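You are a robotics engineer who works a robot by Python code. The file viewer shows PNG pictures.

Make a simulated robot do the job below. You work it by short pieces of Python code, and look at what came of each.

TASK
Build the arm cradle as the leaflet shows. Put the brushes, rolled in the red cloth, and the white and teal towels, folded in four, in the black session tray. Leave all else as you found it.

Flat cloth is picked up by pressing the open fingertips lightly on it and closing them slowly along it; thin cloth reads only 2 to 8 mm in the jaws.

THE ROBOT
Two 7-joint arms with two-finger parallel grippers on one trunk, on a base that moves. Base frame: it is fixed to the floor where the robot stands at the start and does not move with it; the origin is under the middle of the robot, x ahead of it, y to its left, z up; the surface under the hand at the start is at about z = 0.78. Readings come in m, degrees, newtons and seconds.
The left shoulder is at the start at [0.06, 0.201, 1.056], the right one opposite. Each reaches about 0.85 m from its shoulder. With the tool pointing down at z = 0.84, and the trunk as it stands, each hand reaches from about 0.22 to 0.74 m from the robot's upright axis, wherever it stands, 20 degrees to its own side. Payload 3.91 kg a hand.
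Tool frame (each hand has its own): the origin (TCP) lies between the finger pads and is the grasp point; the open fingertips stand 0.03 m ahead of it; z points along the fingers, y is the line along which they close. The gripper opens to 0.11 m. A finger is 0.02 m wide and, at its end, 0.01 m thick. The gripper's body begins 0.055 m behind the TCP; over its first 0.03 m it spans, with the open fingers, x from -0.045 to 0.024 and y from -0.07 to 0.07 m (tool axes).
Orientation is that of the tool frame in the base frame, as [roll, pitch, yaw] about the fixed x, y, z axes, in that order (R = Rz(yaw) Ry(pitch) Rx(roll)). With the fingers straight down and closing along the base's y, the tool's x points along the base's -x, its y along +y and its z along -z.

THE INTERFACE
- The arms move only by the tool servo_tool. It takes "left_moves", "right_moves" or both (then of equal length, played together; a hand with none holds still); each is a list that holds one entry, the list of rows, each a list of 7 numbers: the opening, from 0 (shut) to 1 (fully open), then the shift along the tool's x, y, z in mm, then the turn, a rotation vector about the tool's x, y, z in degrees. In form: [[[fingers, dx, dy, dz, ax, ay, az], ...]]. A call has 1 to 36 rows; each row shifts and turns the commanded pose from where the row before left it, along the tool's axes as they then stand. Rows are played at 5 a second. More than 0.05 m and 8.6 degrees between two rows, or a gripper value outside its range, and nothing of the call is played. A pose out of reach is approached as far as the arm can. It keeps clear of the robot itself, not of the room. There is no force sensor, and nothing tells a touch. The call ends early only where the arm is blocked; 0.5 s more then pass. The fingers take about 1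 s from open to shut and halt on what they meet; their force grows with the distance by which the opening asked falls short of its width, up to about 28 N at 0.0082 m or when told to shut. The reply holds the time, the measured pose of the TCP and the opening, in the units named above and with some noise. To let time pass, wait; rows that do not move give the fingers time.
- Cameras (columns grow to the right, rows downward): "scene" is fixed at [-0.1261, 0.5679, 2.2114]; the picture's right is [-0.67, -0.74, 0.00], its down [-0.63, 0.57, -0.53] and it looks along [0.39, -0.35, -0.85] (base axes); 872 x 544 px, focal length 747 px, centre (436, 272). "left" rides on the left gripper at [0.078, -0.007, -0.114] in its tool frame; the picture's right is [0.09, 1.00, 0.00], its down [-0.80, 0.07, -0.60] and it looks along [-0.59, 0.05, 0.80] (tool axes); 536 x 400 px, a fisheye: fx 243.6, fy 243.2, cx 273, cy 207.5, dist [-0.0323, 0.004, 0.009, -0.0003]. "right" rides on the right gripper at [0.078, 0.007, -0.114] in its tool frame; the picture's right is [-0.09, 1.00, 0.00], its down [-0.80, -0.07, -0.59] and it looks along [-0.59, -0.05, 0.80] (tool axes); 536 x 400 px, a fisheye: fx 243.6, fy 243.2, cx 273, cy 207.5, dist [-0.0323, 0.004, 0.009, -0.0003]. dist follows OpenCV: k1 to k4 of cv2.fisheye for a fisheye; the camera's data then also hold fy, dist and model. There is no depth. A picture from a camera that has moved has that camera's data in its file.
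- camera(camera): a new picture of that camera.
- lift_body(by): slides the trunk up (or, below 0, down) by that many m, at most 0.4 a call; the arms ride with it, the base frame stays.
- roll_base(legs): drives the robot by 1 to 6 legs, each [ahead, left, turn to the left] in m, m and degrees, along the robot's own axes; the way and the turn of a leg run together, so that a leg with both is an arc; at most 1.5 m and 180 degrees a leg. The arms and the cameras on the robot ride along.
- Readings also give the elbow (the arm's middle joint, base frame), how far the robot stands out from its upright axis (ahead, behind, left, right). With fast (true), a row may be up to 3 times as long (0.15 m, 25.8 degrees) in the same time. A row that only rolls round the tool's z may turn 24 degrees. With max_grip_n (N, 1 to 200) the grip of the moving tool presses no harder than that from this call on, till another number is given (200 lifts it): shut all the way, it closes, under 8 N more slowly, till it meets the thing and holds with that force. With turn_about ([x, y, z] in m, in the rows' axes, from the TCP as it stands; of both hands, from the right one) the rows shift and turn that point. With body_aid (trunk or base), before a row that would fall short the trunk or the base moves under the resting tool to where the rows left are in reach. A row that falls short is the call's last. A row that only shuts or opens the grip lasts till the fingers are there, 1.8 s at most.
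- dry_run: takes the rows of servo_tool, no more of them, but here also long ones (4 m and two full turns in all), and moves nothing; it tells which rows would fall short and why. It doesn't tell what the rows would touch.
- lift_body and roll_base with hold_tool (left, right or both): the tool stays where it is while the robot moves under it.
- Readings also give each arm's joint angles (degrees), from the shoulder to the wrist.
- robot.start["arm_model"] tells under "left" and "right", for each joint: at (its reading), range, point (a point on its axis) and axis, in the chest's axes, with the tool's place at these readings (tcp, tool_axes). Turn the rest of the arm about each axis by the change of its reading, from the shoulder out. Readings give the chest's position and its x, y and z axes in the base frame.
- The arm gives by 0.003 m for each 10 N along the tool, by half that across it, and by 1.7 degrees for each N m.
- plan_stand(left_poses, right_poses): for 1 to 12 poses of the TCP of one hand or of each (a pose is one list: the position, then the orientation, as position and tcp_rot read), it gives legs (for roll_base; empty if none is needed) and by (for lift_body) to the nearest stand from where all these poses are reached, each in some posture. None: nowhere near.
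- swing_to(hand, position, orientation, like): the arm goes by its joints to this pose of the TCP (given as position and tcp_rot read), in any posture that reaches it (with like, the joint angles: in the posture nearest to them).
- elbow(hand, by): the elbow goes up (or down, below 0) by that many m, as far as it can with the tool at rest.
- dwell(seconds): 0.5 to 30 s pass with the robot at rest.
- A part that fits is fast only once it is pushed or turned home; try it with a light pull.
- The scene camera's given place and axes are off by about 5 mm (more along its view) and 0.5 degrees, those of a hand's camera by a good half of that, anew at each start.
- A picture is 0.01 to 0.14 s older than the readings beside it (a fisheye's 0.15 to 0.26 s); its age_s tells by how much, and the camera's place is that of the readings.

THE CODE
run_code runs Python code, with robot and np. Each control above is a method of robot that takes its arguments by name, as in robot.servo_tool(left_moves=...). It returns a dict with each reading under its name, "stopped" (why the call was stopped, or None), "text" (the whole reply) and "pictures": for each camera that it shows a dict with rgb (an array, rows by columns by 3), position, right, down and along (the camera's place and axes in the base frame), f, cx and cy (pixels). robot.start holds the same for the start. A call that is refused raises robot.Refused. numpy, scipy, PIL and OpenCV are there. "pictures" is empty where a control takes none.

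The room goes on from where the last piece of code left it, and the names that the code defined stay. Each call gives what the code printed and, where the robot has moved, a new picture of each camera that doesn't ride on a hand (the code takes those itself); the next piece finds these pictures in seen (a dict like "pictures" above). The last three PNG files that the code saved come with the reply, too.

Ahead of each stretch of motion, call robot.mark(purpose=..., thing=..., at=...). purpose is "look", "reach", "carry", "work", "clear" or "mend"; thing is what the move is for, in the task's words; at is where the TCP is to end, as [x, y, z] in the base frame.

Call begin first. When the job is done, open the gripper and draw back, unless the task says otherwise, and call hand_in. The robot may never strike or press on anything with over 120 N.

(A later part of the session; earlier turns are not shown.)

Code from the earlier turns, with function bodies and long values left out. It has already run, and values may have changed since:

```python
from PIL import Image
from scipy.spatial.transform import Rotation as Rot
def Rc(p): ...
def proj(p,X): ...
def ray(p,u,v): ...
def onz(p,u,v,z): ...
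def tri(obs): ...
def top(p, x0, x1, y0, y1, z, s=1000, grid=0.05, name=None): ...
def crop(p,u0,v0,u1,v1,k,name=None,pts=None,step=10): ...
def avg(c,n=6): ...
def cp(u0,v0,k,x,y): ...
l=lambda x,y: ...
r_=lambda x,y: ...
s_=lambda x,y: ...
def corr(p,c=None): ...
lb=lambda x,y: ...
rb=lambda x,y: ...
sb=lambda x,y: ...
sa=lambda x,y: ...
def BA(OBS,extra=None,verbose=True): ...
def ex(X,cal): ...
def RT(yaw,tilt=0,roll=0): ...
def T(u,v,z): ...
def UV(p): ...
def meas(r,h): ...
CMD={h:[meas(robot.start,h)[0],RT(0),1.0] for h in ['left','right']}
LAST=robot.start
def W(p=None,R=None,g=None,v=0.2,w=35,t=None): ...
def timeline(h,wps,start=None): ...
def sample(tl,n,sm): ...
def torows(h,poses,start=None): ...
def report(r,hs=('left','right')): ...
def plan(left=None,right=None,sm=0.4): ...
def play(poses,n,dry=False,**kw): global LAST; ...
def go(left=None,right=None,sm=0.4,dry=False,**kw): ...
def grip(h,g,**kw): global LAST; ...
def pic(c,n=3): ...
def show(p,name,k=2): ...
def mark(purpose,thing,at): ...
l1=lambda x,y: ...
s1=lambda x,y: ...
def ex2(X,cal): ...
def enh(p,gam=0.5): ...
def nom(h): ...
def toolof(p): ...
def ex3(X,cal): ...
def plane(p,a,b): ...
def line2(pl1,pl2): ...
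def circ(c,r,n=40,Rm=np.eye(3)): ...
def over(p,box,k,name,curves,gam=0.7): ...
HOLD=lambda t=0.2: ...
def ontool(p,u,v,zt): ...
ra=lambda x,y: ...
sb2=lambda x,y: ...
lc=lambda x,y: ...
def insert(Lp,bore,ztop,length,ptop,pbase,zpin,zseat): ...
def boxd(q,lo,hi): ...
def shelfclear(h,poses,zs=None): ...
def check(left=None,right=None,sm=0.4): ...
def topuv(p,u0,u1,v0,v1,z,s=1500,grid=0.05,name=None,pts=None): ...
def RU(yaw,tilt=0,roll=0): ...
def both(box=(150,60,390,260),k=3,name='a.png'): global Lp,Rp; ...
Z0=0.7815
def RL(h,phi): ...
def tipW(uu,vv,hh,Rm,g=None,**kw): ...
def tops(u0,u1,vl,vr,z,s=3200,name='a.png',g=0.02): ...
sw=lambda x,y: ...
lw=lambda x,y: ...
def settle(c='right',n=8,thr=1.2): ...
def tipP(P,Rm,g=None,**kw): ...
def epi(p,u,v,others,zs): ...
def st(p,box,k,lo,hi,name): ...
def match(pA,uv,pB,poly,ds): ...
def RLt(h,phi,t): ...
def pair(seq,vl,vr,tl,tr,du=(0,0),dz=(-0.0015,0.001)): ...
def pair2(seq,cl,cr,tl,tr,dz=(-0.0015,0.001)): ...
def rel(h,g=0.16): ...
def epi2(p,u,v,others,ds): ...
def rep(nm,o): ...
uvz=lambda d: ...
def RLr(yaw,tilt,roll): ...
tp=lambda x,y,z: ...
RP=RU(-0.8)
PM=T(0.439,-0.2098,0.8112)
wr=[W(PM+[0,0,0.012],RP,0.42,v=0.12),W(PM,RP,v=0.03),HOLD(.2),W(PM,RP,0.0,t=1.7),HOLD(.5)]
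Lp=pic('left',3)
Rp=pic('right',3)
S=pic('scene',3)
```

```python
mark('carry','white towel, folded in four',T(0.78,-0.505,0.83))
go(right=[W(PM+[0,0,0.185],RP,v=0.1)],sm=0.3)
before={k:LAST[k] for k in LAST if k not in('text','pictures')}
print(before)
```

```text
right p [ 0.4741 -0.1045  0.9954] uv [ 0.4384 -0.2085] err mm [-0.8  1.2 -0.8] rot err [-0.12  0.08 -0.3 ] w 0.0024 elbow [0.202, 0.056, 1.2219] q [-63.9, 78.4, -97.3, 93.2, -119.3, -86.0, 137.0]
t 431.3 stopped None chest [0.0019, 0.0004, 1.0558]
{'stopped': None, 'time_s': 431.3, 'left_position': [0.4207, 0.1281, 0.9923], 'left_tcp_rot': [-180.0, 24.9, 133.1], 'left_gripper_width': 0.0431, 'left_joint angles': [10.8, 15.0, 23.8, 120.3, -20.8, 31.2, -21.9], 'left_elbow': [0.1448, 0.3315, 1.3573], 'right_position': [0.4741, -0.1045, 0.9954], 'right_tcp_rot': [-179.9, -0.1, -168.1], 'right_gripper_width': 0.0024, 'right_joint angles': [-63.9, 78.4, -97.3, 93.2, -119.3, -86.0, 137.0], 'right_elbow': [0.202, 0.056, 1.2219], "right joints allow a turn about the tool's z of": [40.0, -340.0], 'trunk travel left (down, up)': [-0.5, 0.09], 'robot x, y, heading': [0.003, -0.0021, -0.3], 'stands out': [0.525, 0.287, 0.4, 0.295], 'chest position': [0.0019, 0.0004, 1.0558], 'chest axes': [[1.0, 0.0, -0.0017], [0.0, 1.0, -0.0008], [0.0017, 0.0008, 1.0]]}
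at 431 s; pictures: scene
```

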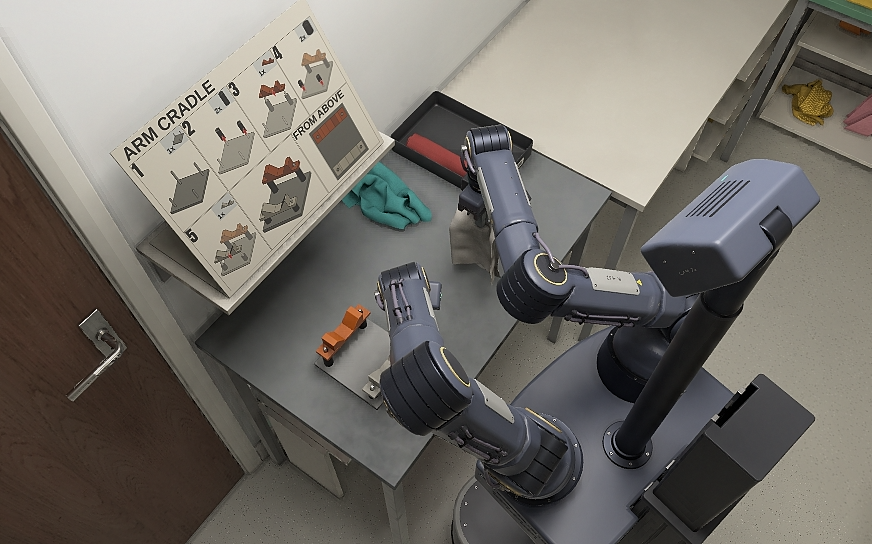

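```python
S=pic('scene',3);Sc=corr(S)
for nm,uv in dict(leg1=(553,343),leg2=(584,342)).items(): print(nm,UV(onz(Sc,*uv,0.0)))
for nm,uv in dict(nb_corner=(642,208),grey_corner=(611,192)).items(): print(nm,UV(onz(Sc,*uv,0.77)))
crop(enh(S,.8),440,180,760,544,3,'s.png',step=20)
Lp=pic('left',3); Rp=pic('right',3)
both((100,40,400,260),3,'a.png')
```

```text
leg1 [ 0.309  -0.5455  0.    ]
leg2 [ 0.2269 -0.6074  0.    ]
nb_corner [ 0.2084 -0.5898  0.77  ]
grey_corner [ 0.2925 -0.5903  0.77  ]
at 432 s; pictures: s.png, a.png
```

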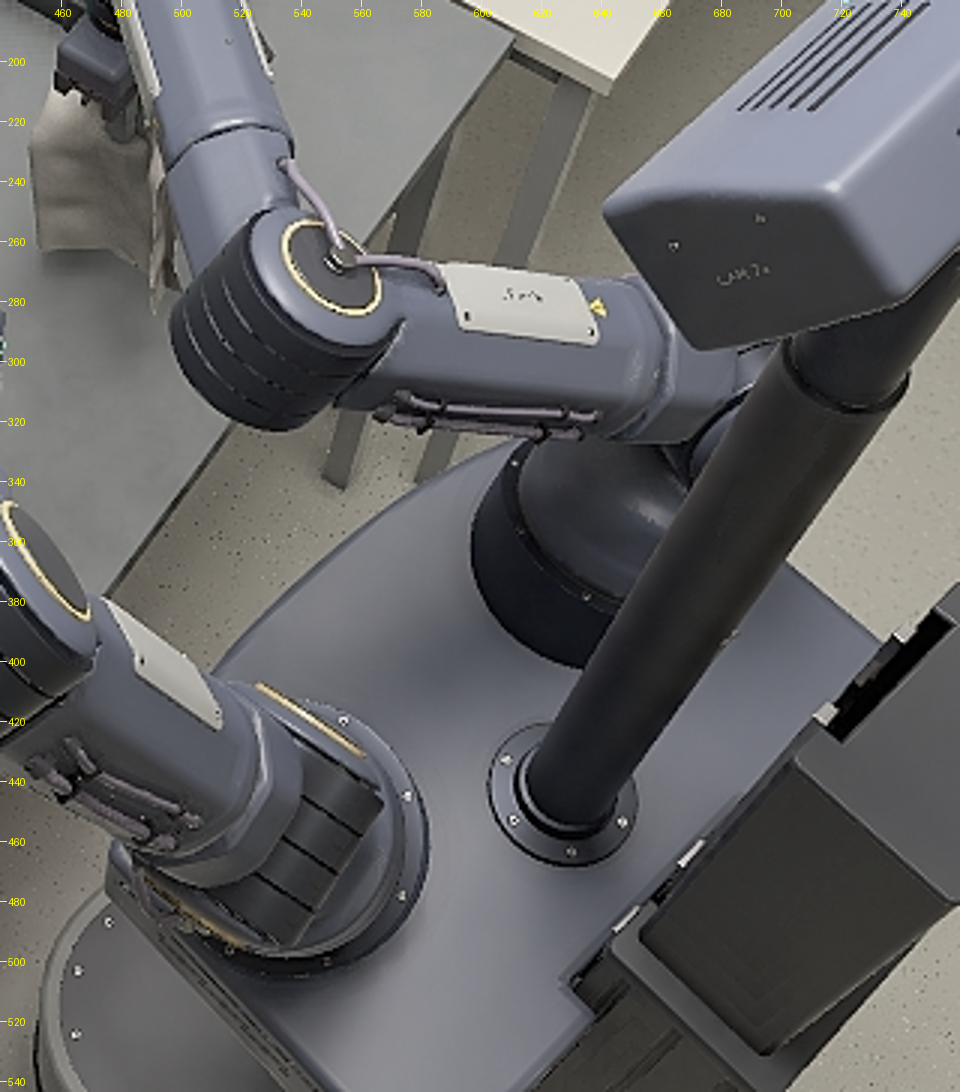

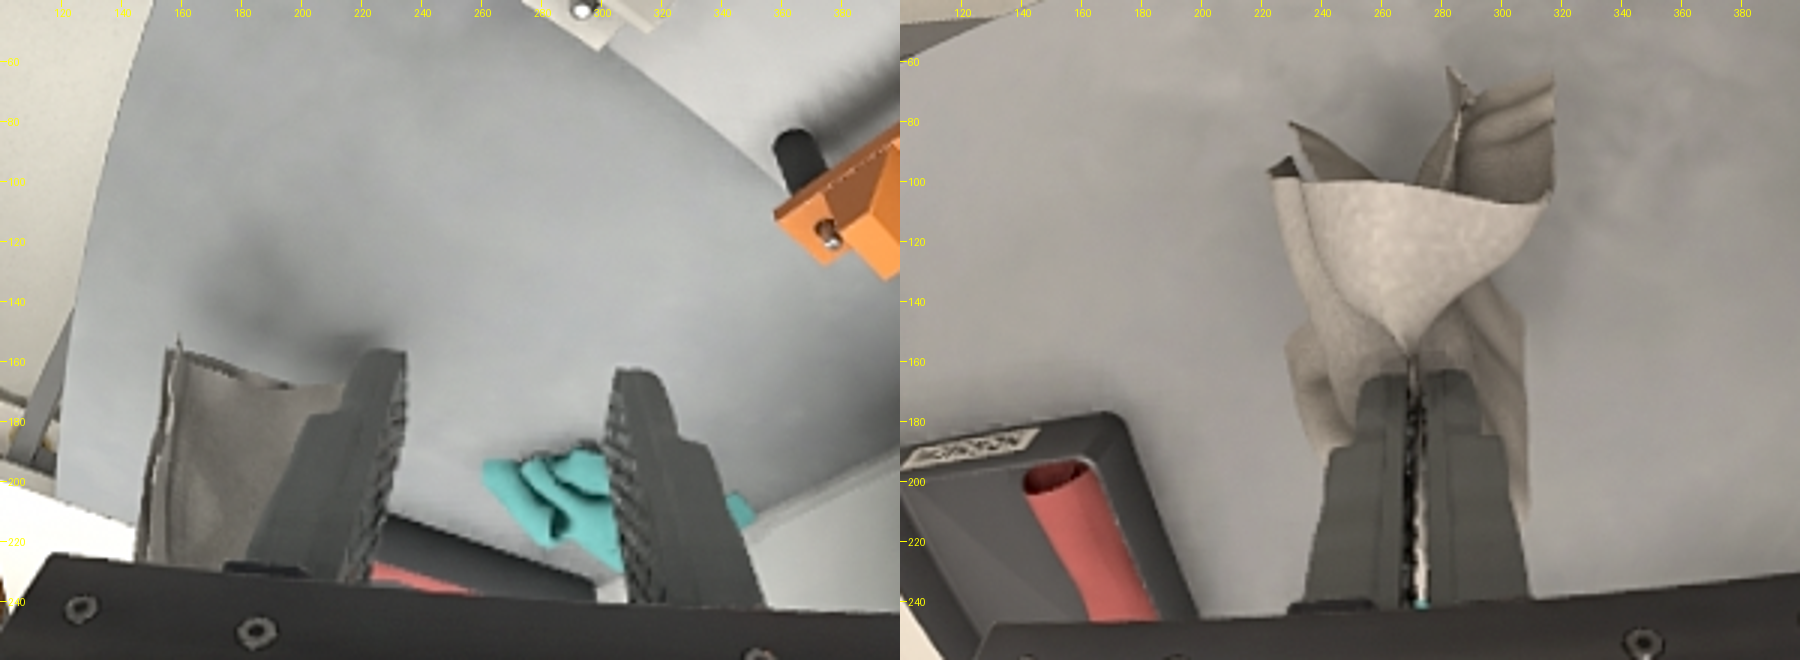

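```python
r=robot.roll_base(legs=[[0.016,-0.167,13.3]])
print(r['text'])
def rebase(b0,b1):
    M=Rot.from_euler('z',b1[2]-b0[2],degrees=True).as_matrix()
    for h in CMD:
        p,Rm,g=CMD[h]; CMD[h]=[M@(p-[b0[0],b0[1],0])+[b1[0],b1[1],0],M@Rm,g]
rebase(before['robot x, y, heading'],r['robot x, y, heading'])
LAST=r; report(r)
BASE=r['robot x, y, heading']
def shelfclear(h,poses,zs=None):
    zs=zs or LAST['chest position'][2]
    sh=Rot.from_euler('z',BASE[2],degrees=True).apply([0.06,0.201 if h=='left' else -0.201,zs])+[BASE[0],BASE[1],0]; out=[]
    for p,Rm,g in poses:
        w=p-Rm[:,2]*0.205; d=np.linalg.norm(w-sh); e=(w-sh)/d; dd=min(d,0.649)
        a=(0.338**2-0.312**2+dd*dd)/(2*dd); hh=np.sqrt(max(0.338**2-a*a,0)); up=np.array([0,0,1])-e*e[2]; up/=np.linalg.norm(up)
        el=sh+e*a+up*hh
        m=min(boxd(UV(w+(el-w)*s),[0.618,-0.165,1.122],[0.85,0.295,1.5])-(0.042+0.012*s) for s in np.linspace(0,1,15))
        m=min(m,min(boxd(UV(p+Rm@q),[0.618,-0.165,1.122],[0.85,0.295,1.5])-.02 for q in np.array([[.078,0,-.114],[-.04,.06,-.11],[-.04,-.06,-.11]])))
        out.append((m,d))
    out=np.array(out); print(h,'shelf clearance min %.3f at row %d; wrist reach max %.3f'%(out[:,0].min(),out[:,0].argmin(),out[:,1].max()))
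Lp=pic('left',3); Rp=pic('right',3);S=pic('scene',3)
a=topuv(Rp,0.48,0.85,-0.62,-0.15,0.826,2000,0.02);b=topuv(S,0.48,0.85,-0.62,-0.15,0.826,2000,0.02)
Image.fromarray(np.hstack([np.array(a),np.array(b)])).save('a.png')
```

```text
time_s: 434.1
left_position: [0.417, 0.055, 0.9914]
left_tcp_rot: [179.9, 24.9, 146.4]
left_gripper_width: 0.0431
left_joint angles: [10.8, 15.0, 23.8, 120.3, -20.8, 31.2, -21.9]
left_elbow: [0.1033, 0.1895, 1.3569]
right_position: [0.5216, -0.1598, 0.9939]
right_tcp_rot: [-179.8, 0.0, -155.0]
right_gripper_width: 0.0024
right_joint angles: [-63.9, 78.5, -97.3, 93.3, -119.2, -86.0, 137.0]
right_elbow: [0.2231, -0.0653, 1.2236]
trunk travel left (down, up): [-0.5, 0.09]
robot x, y, heading: [0.034, -0.1643, 13.1]
stands out: [0.525, 0.287, 0.4, 0.295]
chest position: [0.0375, -0.163, 1.0557]
chest axes: [[0.9738, 0.2275, -0.0017], [-0.2275, 0.9738, -0.0007], [0.0015, 0.0011, 1.0]]
left p [0.417  0.055  0.9914] uv [ 0.4187 -0.0402] err mm [ 5.6 -4.6  1.4] rot err [0.13 0.03 0.04] w 0.0431 elbow [0.1033, 0.1895, 1.3569] q [10.8, 15.0, 23.8, 120.3, -20.8, 31.2, -21.9]
right p [ 0.5216 -0.1598  0.9939] uv [ 0.4723 -0.273 ] err mm [ 4.5 -4.1 -2.3] rot err [-0.18 -0.09 -0.6 ] w 0.0024 elbow [0.2231, -0.0653, 1.2236] q [-63.9, 78.5, -97.3, 93.3, -119.2, -86.0, 137.0]
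t 434.1 stopped None chest [0.0375, -0.163, 1.0557]
at 436 s; pictures: scene, a.png
```

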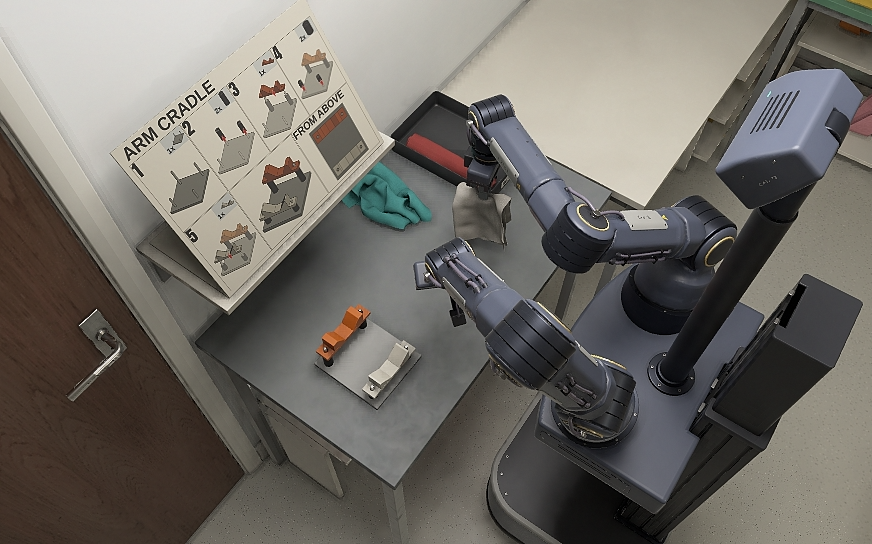

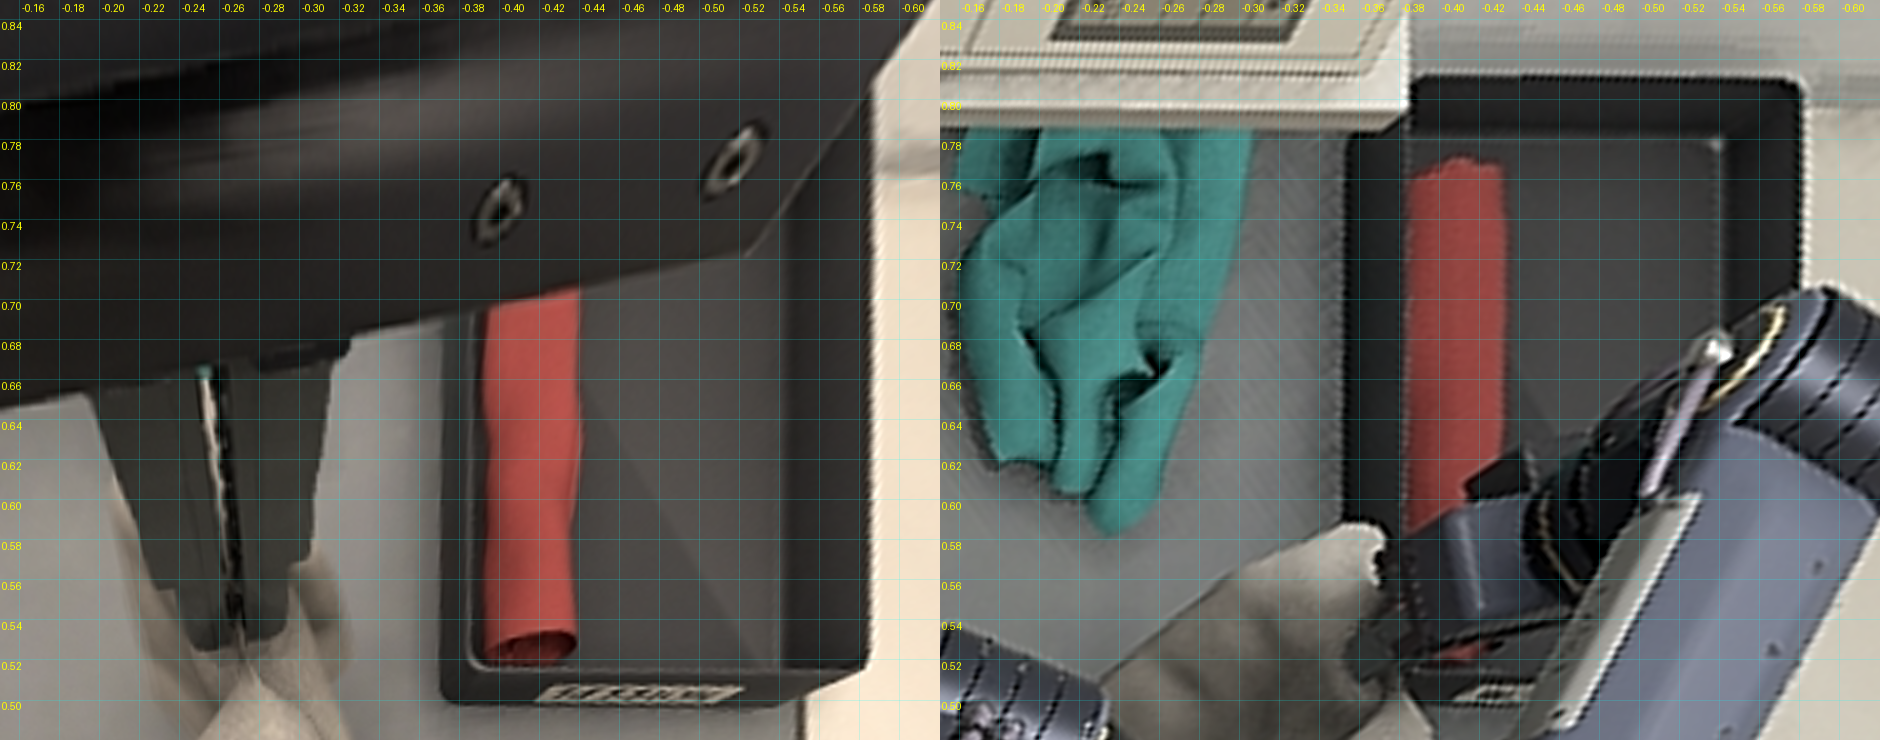

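```python
M=Rot.from_euler('z',np.degrees(np.arctan2(0.2275,0.9738)),degrees=True).as_matrix()
c0=np.array([0.0019,0.0004,0]);c1=np.array([0.0375,-0.163,0])
CMD['left']=[M@(T(0.44,0.03,0.99)-c0)+c1,M@RU(-60,25),0.4]
CMD['right']=[M@(PM+[0,0,0.185]-c0)+c1,M@RP,0.0]
report(LAST); BASE=[0.0356,-0.1638,13.15]
vt=-0.509
def tr(u,z,phi,g=None,**kw): return tipP(T(u,vt,z),RLt('right',phi,0),g,**kw)
w1=[tipP(T(0.41,-0.40,0.965),RU(55),t=1.3),tr(0.40,0.955,0,t=1.1),tr(0.46,0.918,0,t=0.8),tr(0.55,0.91,-4,t=0.9),tr(0.63,0.88,-14,t=0.9),tr(0.71,0.84,-24,t=0.9)]
w2=[tr(0.778,0.803,-30,t=0.9)]
check(right=w1+w2)
```

```text
left p [0.417  0.055  0.9914] uv [ 0.4187 -0.0402] err mm [-0.5 -2.   1.4] rot err [0.13 0.03 0.29] w 0.0431 elbow [0.1033, 0.1895, 1.3569] q [10.8, 15.0, 23.8, 120.3, -20.8, 31.2, -21.9]
right p [ 0.5216 -0.1598  0.9939] uv [ 0.4723 -0.273 ] err mm [-0.7 -1.1 -2.3] rot err [-0.18 -0.09 -0.35] w 0.0024 elbow [0.2231, -0.0653, 1.2236] q [-63.9, 78.5, -97.3, 93.3, -119.2, -86.0, 137.0]
t 434.1 stopped None chest [0.0375, -0.163, 1.0557]
right shelf clearance min 0.112 at row 0; wrist reach max 0.620
every row is in reach
at 436 s; pictures: scene
```

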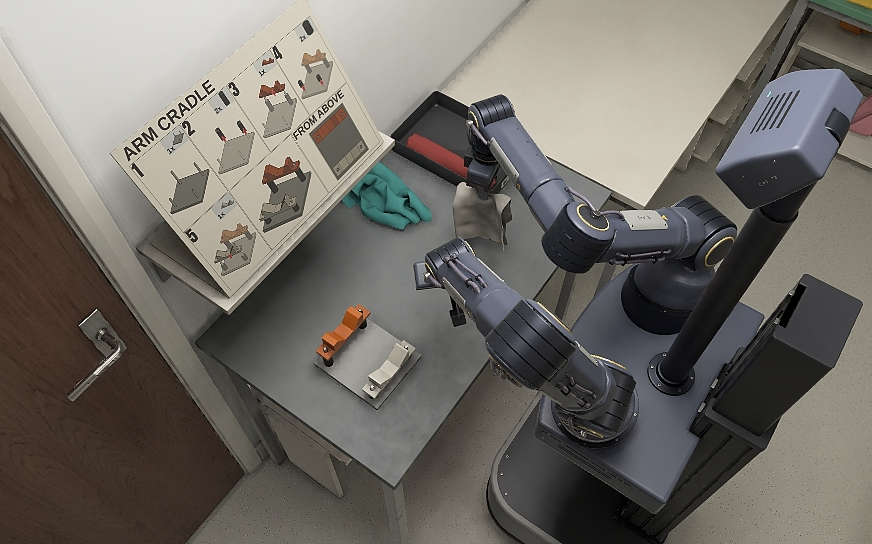

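```python
go(right=w1[:5]+[HOLD(.2)])
Lp=pic('left',2); Rp=pic('right',3);S=pic('scene',3)
crop(enh(S,.8),400,80,560,240,6,'s.png',step=20); show(Rp,'r.png'); crop(enh(Lp,.8),130,100,330,260,5,'l.png',step=20)
```

```text
right p [ 0.7177 -0.3589  0.908 ] uv [ 0.6186 -0.5111] err mm [-3.6 -3.  -1.1] rot err [-0.27 -0.16 -0.3 ] w 0.0025 elbow [0.4115, -0.2343, 1.2222] q [-19.4, 65.2, -70.9, 70.4, -124.6, -57.6, 44.8]
t 442.4 stopped None chest [0.0375, -0.1633, 1.0562]
at 443 s; pictures: scene, s.png, r.png, l.png
```

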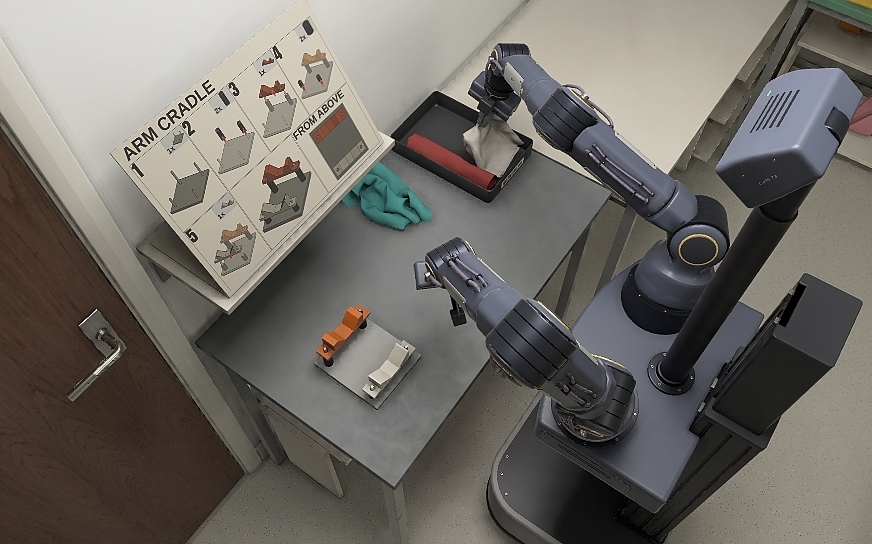

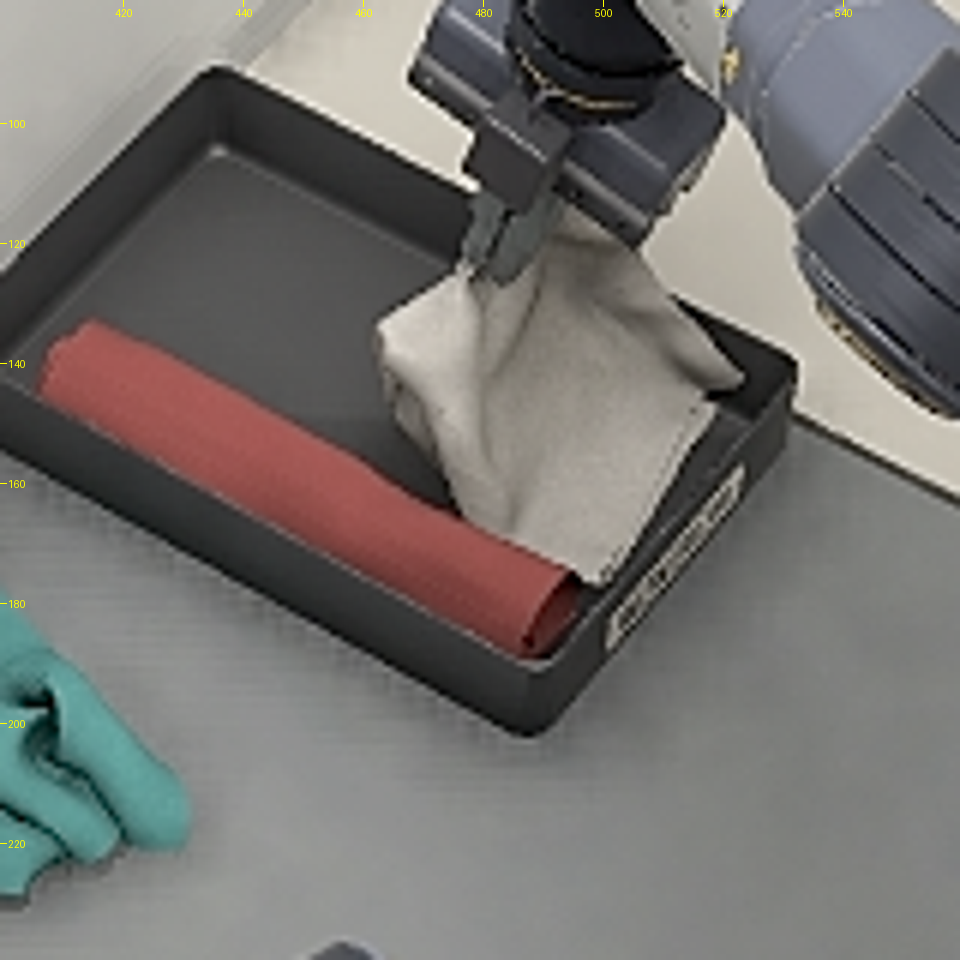

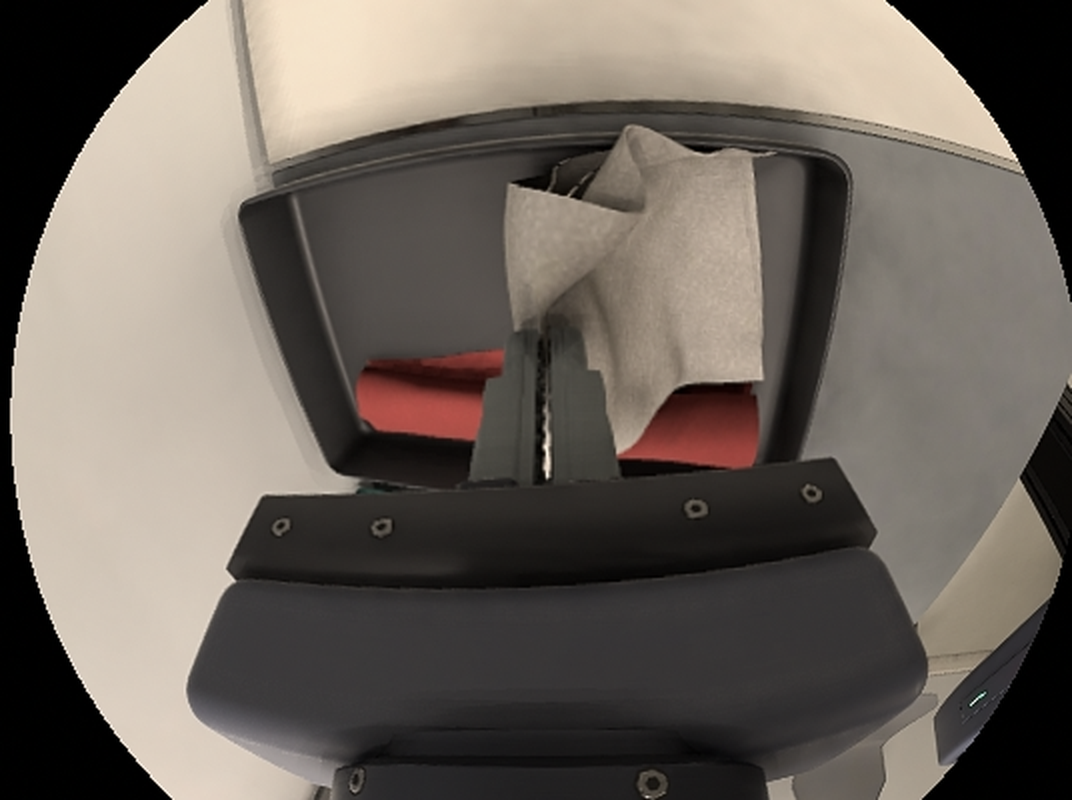

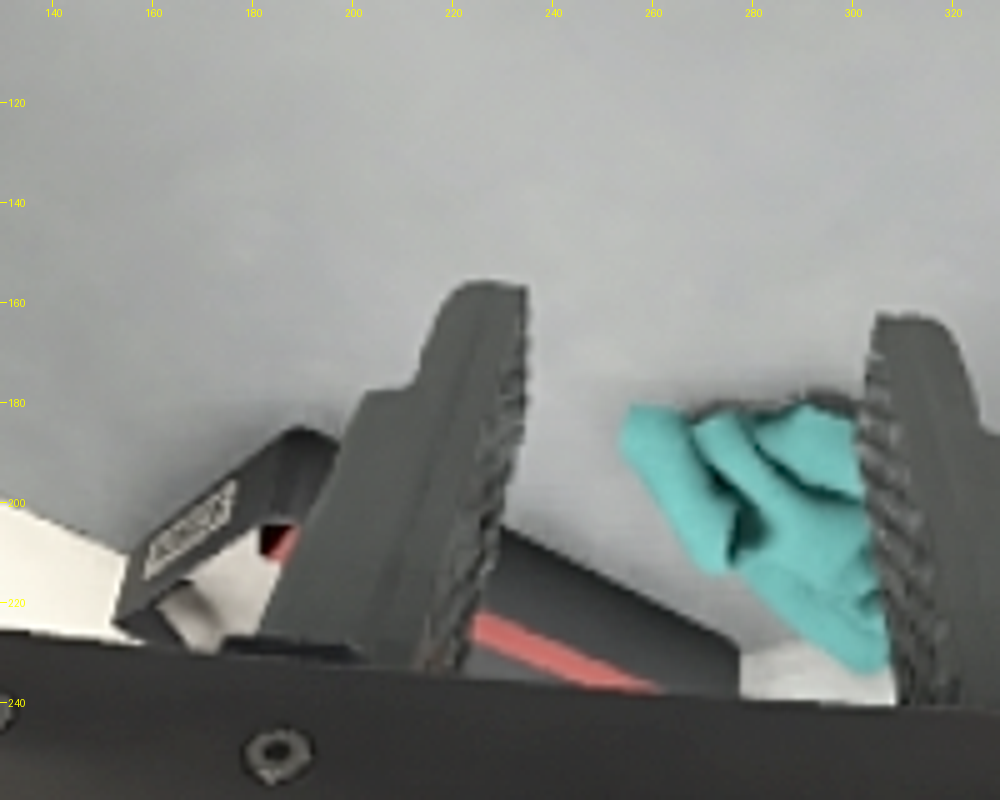

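```python
vt=-0.497
w2=[tr(0.71,0.845,-24,t=1.0),tr(0.776,0.806,-30,t=1.0),HOLD(.3)]
check(right=w2)
go(right=w2)
Rp=pic('right',3);S=pic('scene',3)
crop(enh(S,.8),380,60,540,220,6,'s.png',step=20); show(Rp,'r.png')
```

```text
right shelf clearance min 0.274 at row 10; wrist reach max 0.616
every row is in reach
right p [ 0.8515 -0.3169  0.8313] uv [ 0.7584 -0.5003] err mm [-1.8 -3.8 -0.7] rot err [-0.1  -0.02 -0.4 ] w 0.0025 elbow [0.466, -0.2637, 1.1113] q [-4.0, 81.5, -64.9, 39.6, -114.6, -45.4, 53.3]
t 446.2 stopped None chest [0.0377, -0.1633, 1.0562]
at 446 s; pictures: scene, s.png, r.png
```

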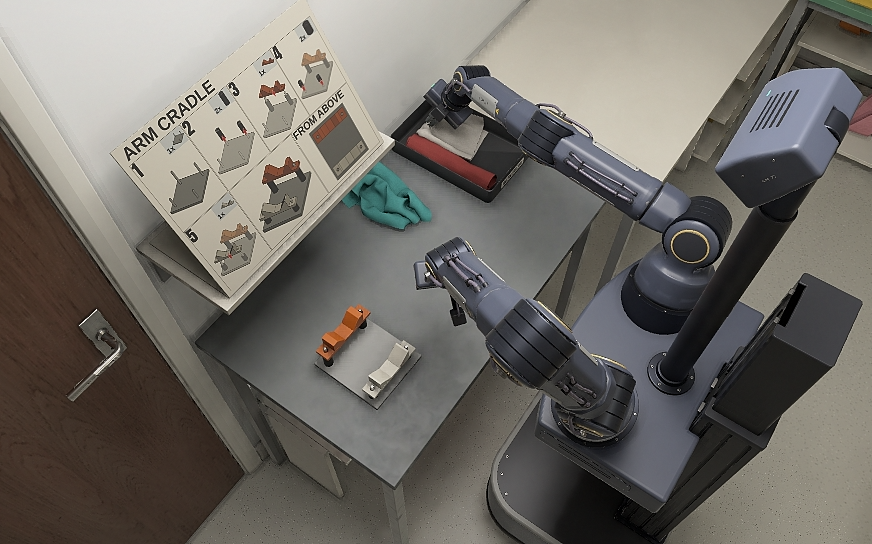

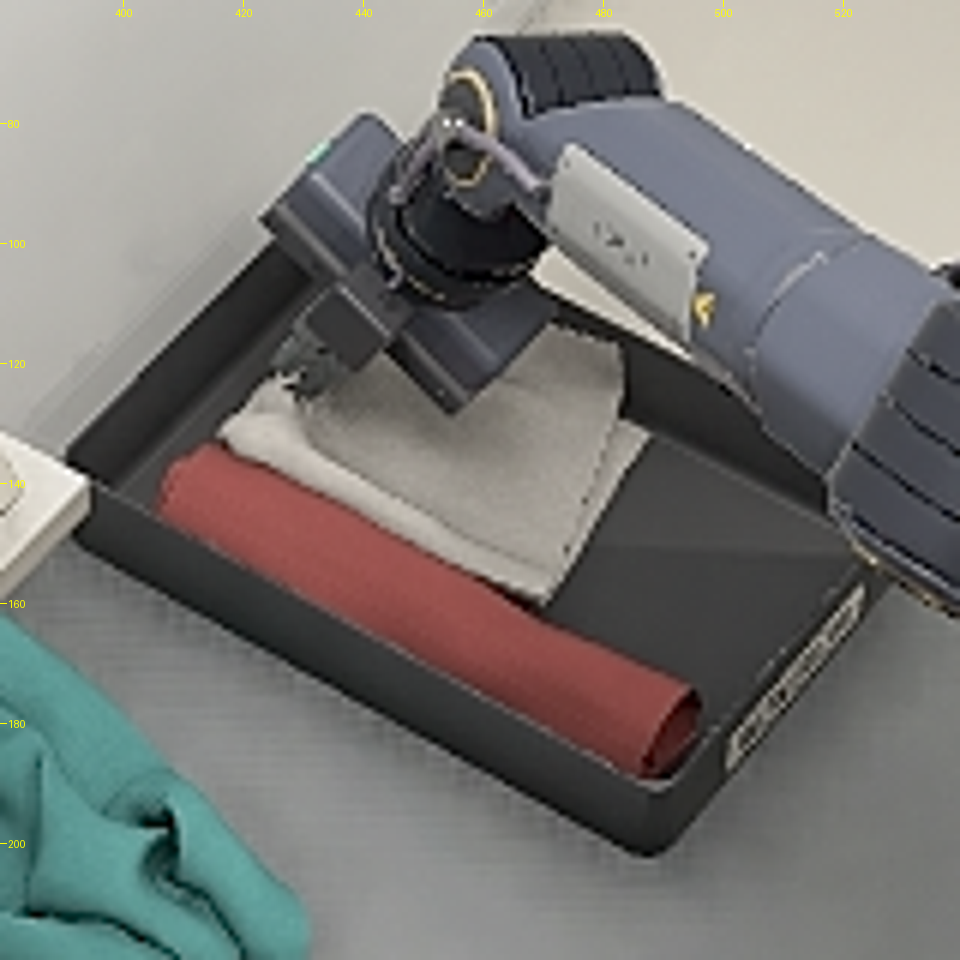

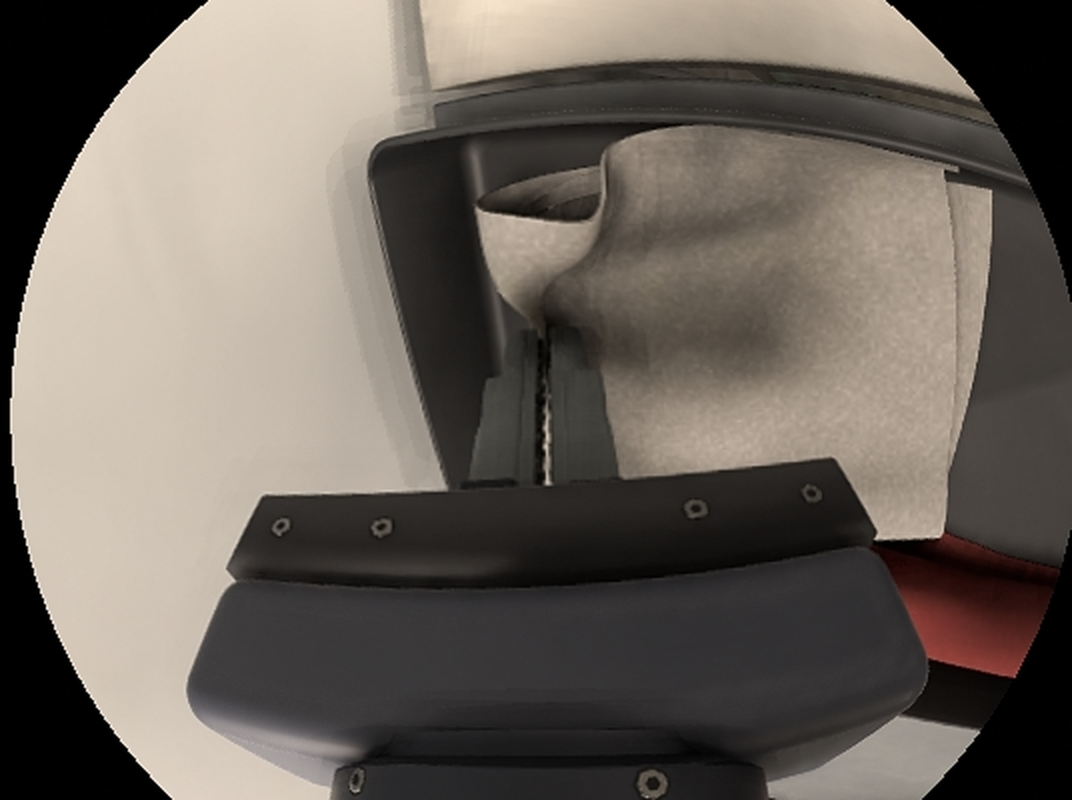

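```python
p,Rm,_=CMD['right']
wr=[W(p+[0,0,0.003],Rm,0.15,t=0.6),HOLD(.4),W(p-Rm[:,2]*0.03+[0,0,0.04],Rm,t=0.8),tipP(T(0.70,-0.46,0.93),RLt('right',-22,0),t=0.9),HOLD(.2)]
check(right=wr)
mark('clear','white towel',T(0.69,-0.46,0.96))
go(right=wr)
Rp=pic('right',3);S=pic('scene',3)
crop(enh(S,.8),380,60,540,220,6,'s.png',step=20); show(Rp,'r.png')
```

```text
right shelf clearance min 0.238 at row 15; wrist reach max 0.615
every row is in reach
right p [ 0.7718 -0.2957  0.957 ] uv [ 0.6855 -0.4617] err mm [-2.8 -2.4 -0.8] rot err [-0.02  0.1  -0.4 ] w 0.0163 elbow [0.4062, -0.2196, 1.2202] q [-22.0, 67.0, -72.4, 59.8, -122.6, -58.1, 54.3]
t 450.0 stopped None chest [0.0375, -0.1632, 1.0562]
at 450 s; pictures: scene, s.png, r.png
```

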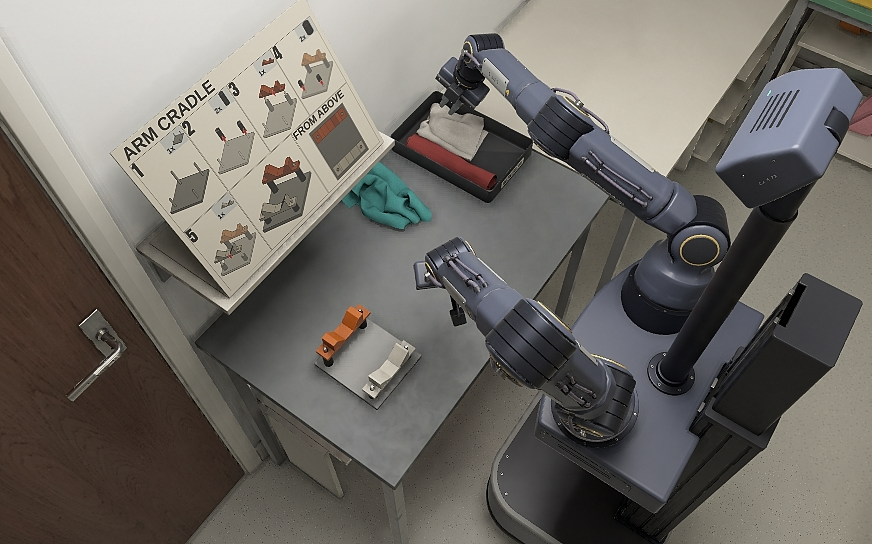

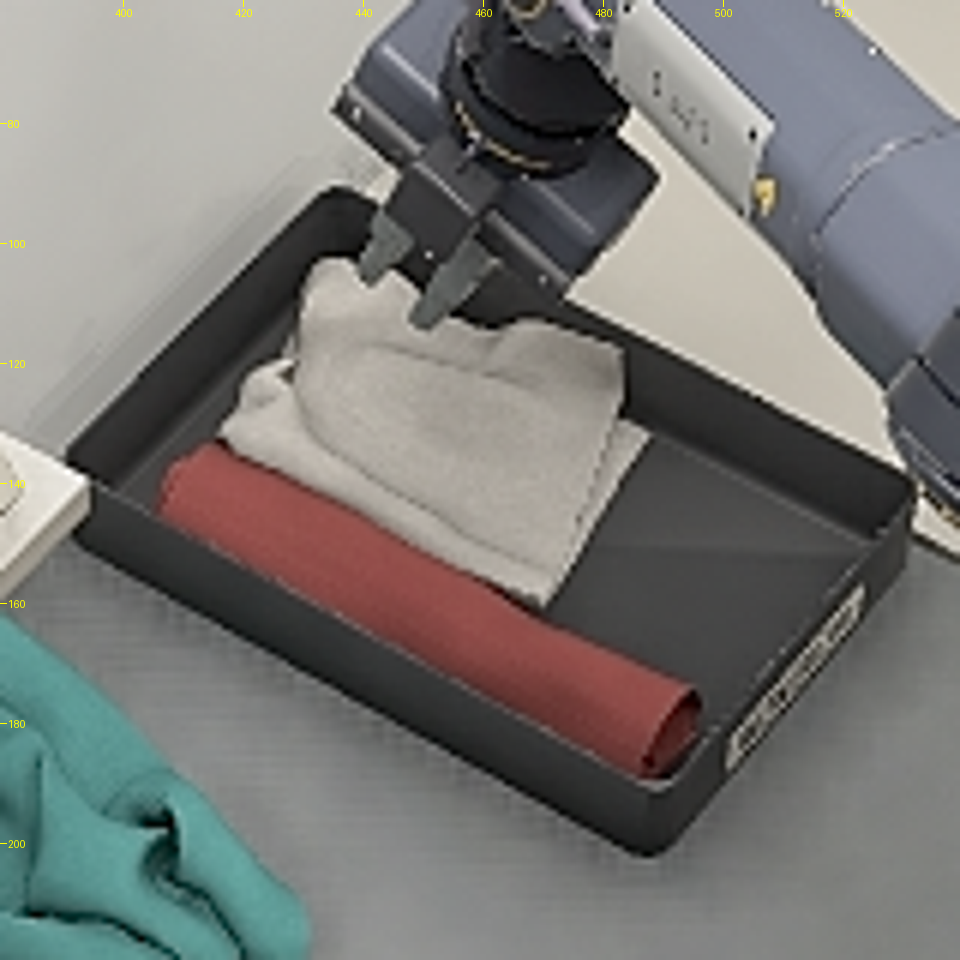

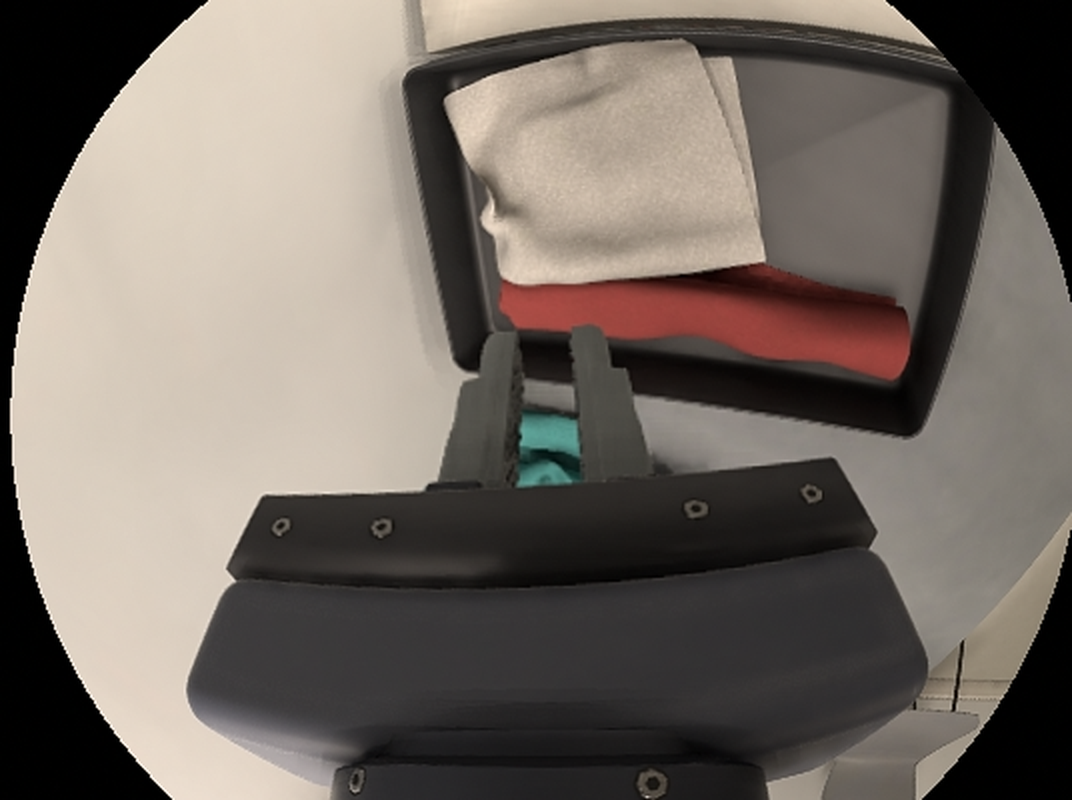

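```python
import inspect
Sp=pic('scene',4); Lp=pic('left',2); Rp=pic('right',2)
show(Sp,'a.png',2)
Image.fromarray(np.hstack([np.array(crop(enh(q,.8),0,0,536,400,2,step=20)) for q in (Lp,Rp)])).save('b.png')
topuv(Sp,0.5,0.86,-0.45,-0.05,Z0+0.02,s=2500,grid=0.05,name='c.png')
print(CMD)
```

```text
{'left': [array([0.4175, 0.057 , 0.99  ]), array([[-0.7527,  0.557 ,  0.351 ],
       [ 0.5048,  0.8305, -0.2354],
       [-0.4226,  0.    , -0.9063]]), 0.4], 'right': [array([ 0.7746, -0.2933,  0.9578]), array([[ 0.225 , -0.9034,  0.365 ],
       [-0.9744, -0.2086,  0.0843],
       [ 0.    , -0.3746, -0.9272]]), 0.15]}
at 450 s; pictures: a.png, c.png
```

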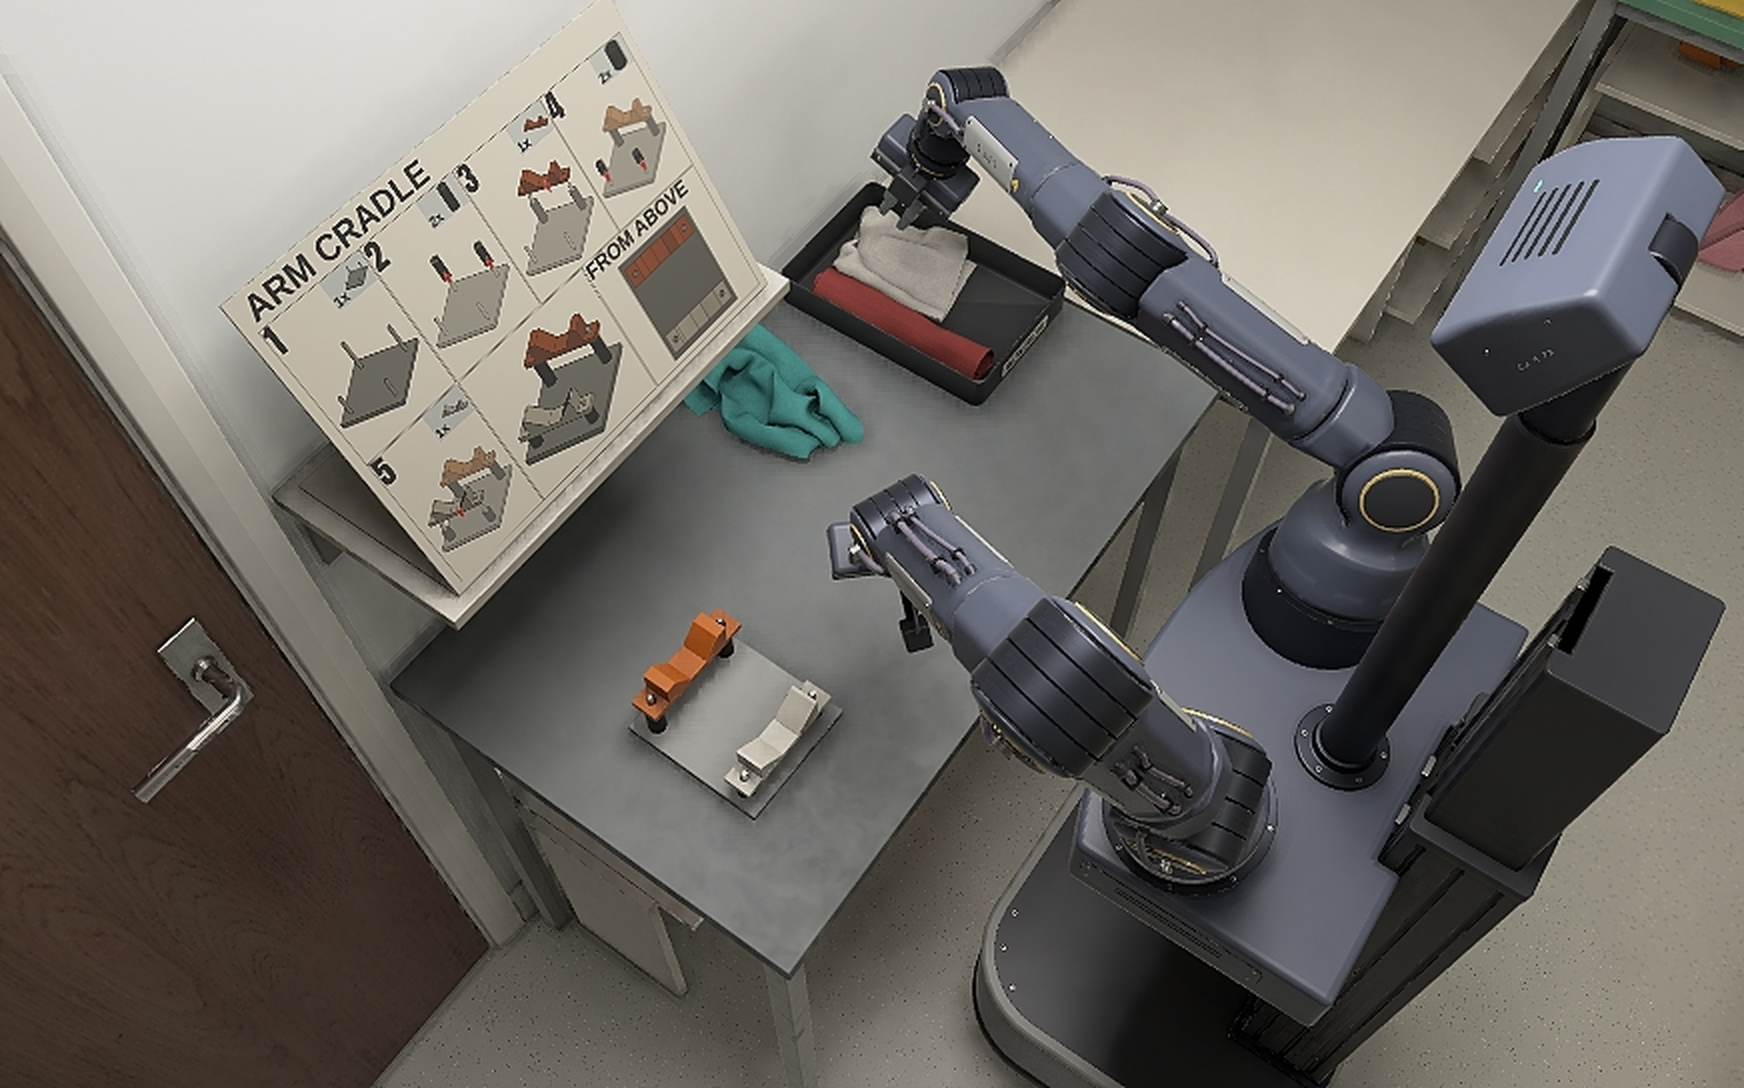

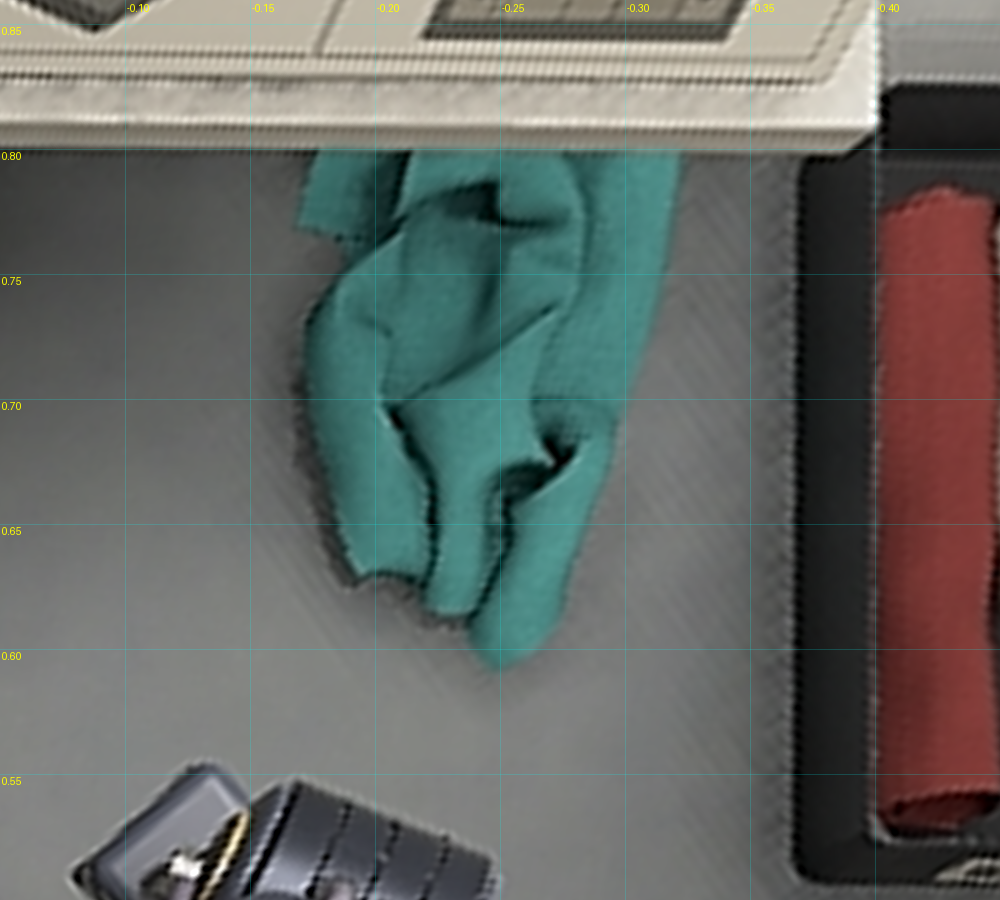

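```python
crop(enh(Lp,.8),0,0,536,400,2,'d.png',step=20)
crop(enh(Rp,.8),0,0,536,400,2,'e.png',step=20)
import os; print(os.getcwd())
```

```text
/workdir/runs/start0
at 450 s; pictures: d.png, e.png
```

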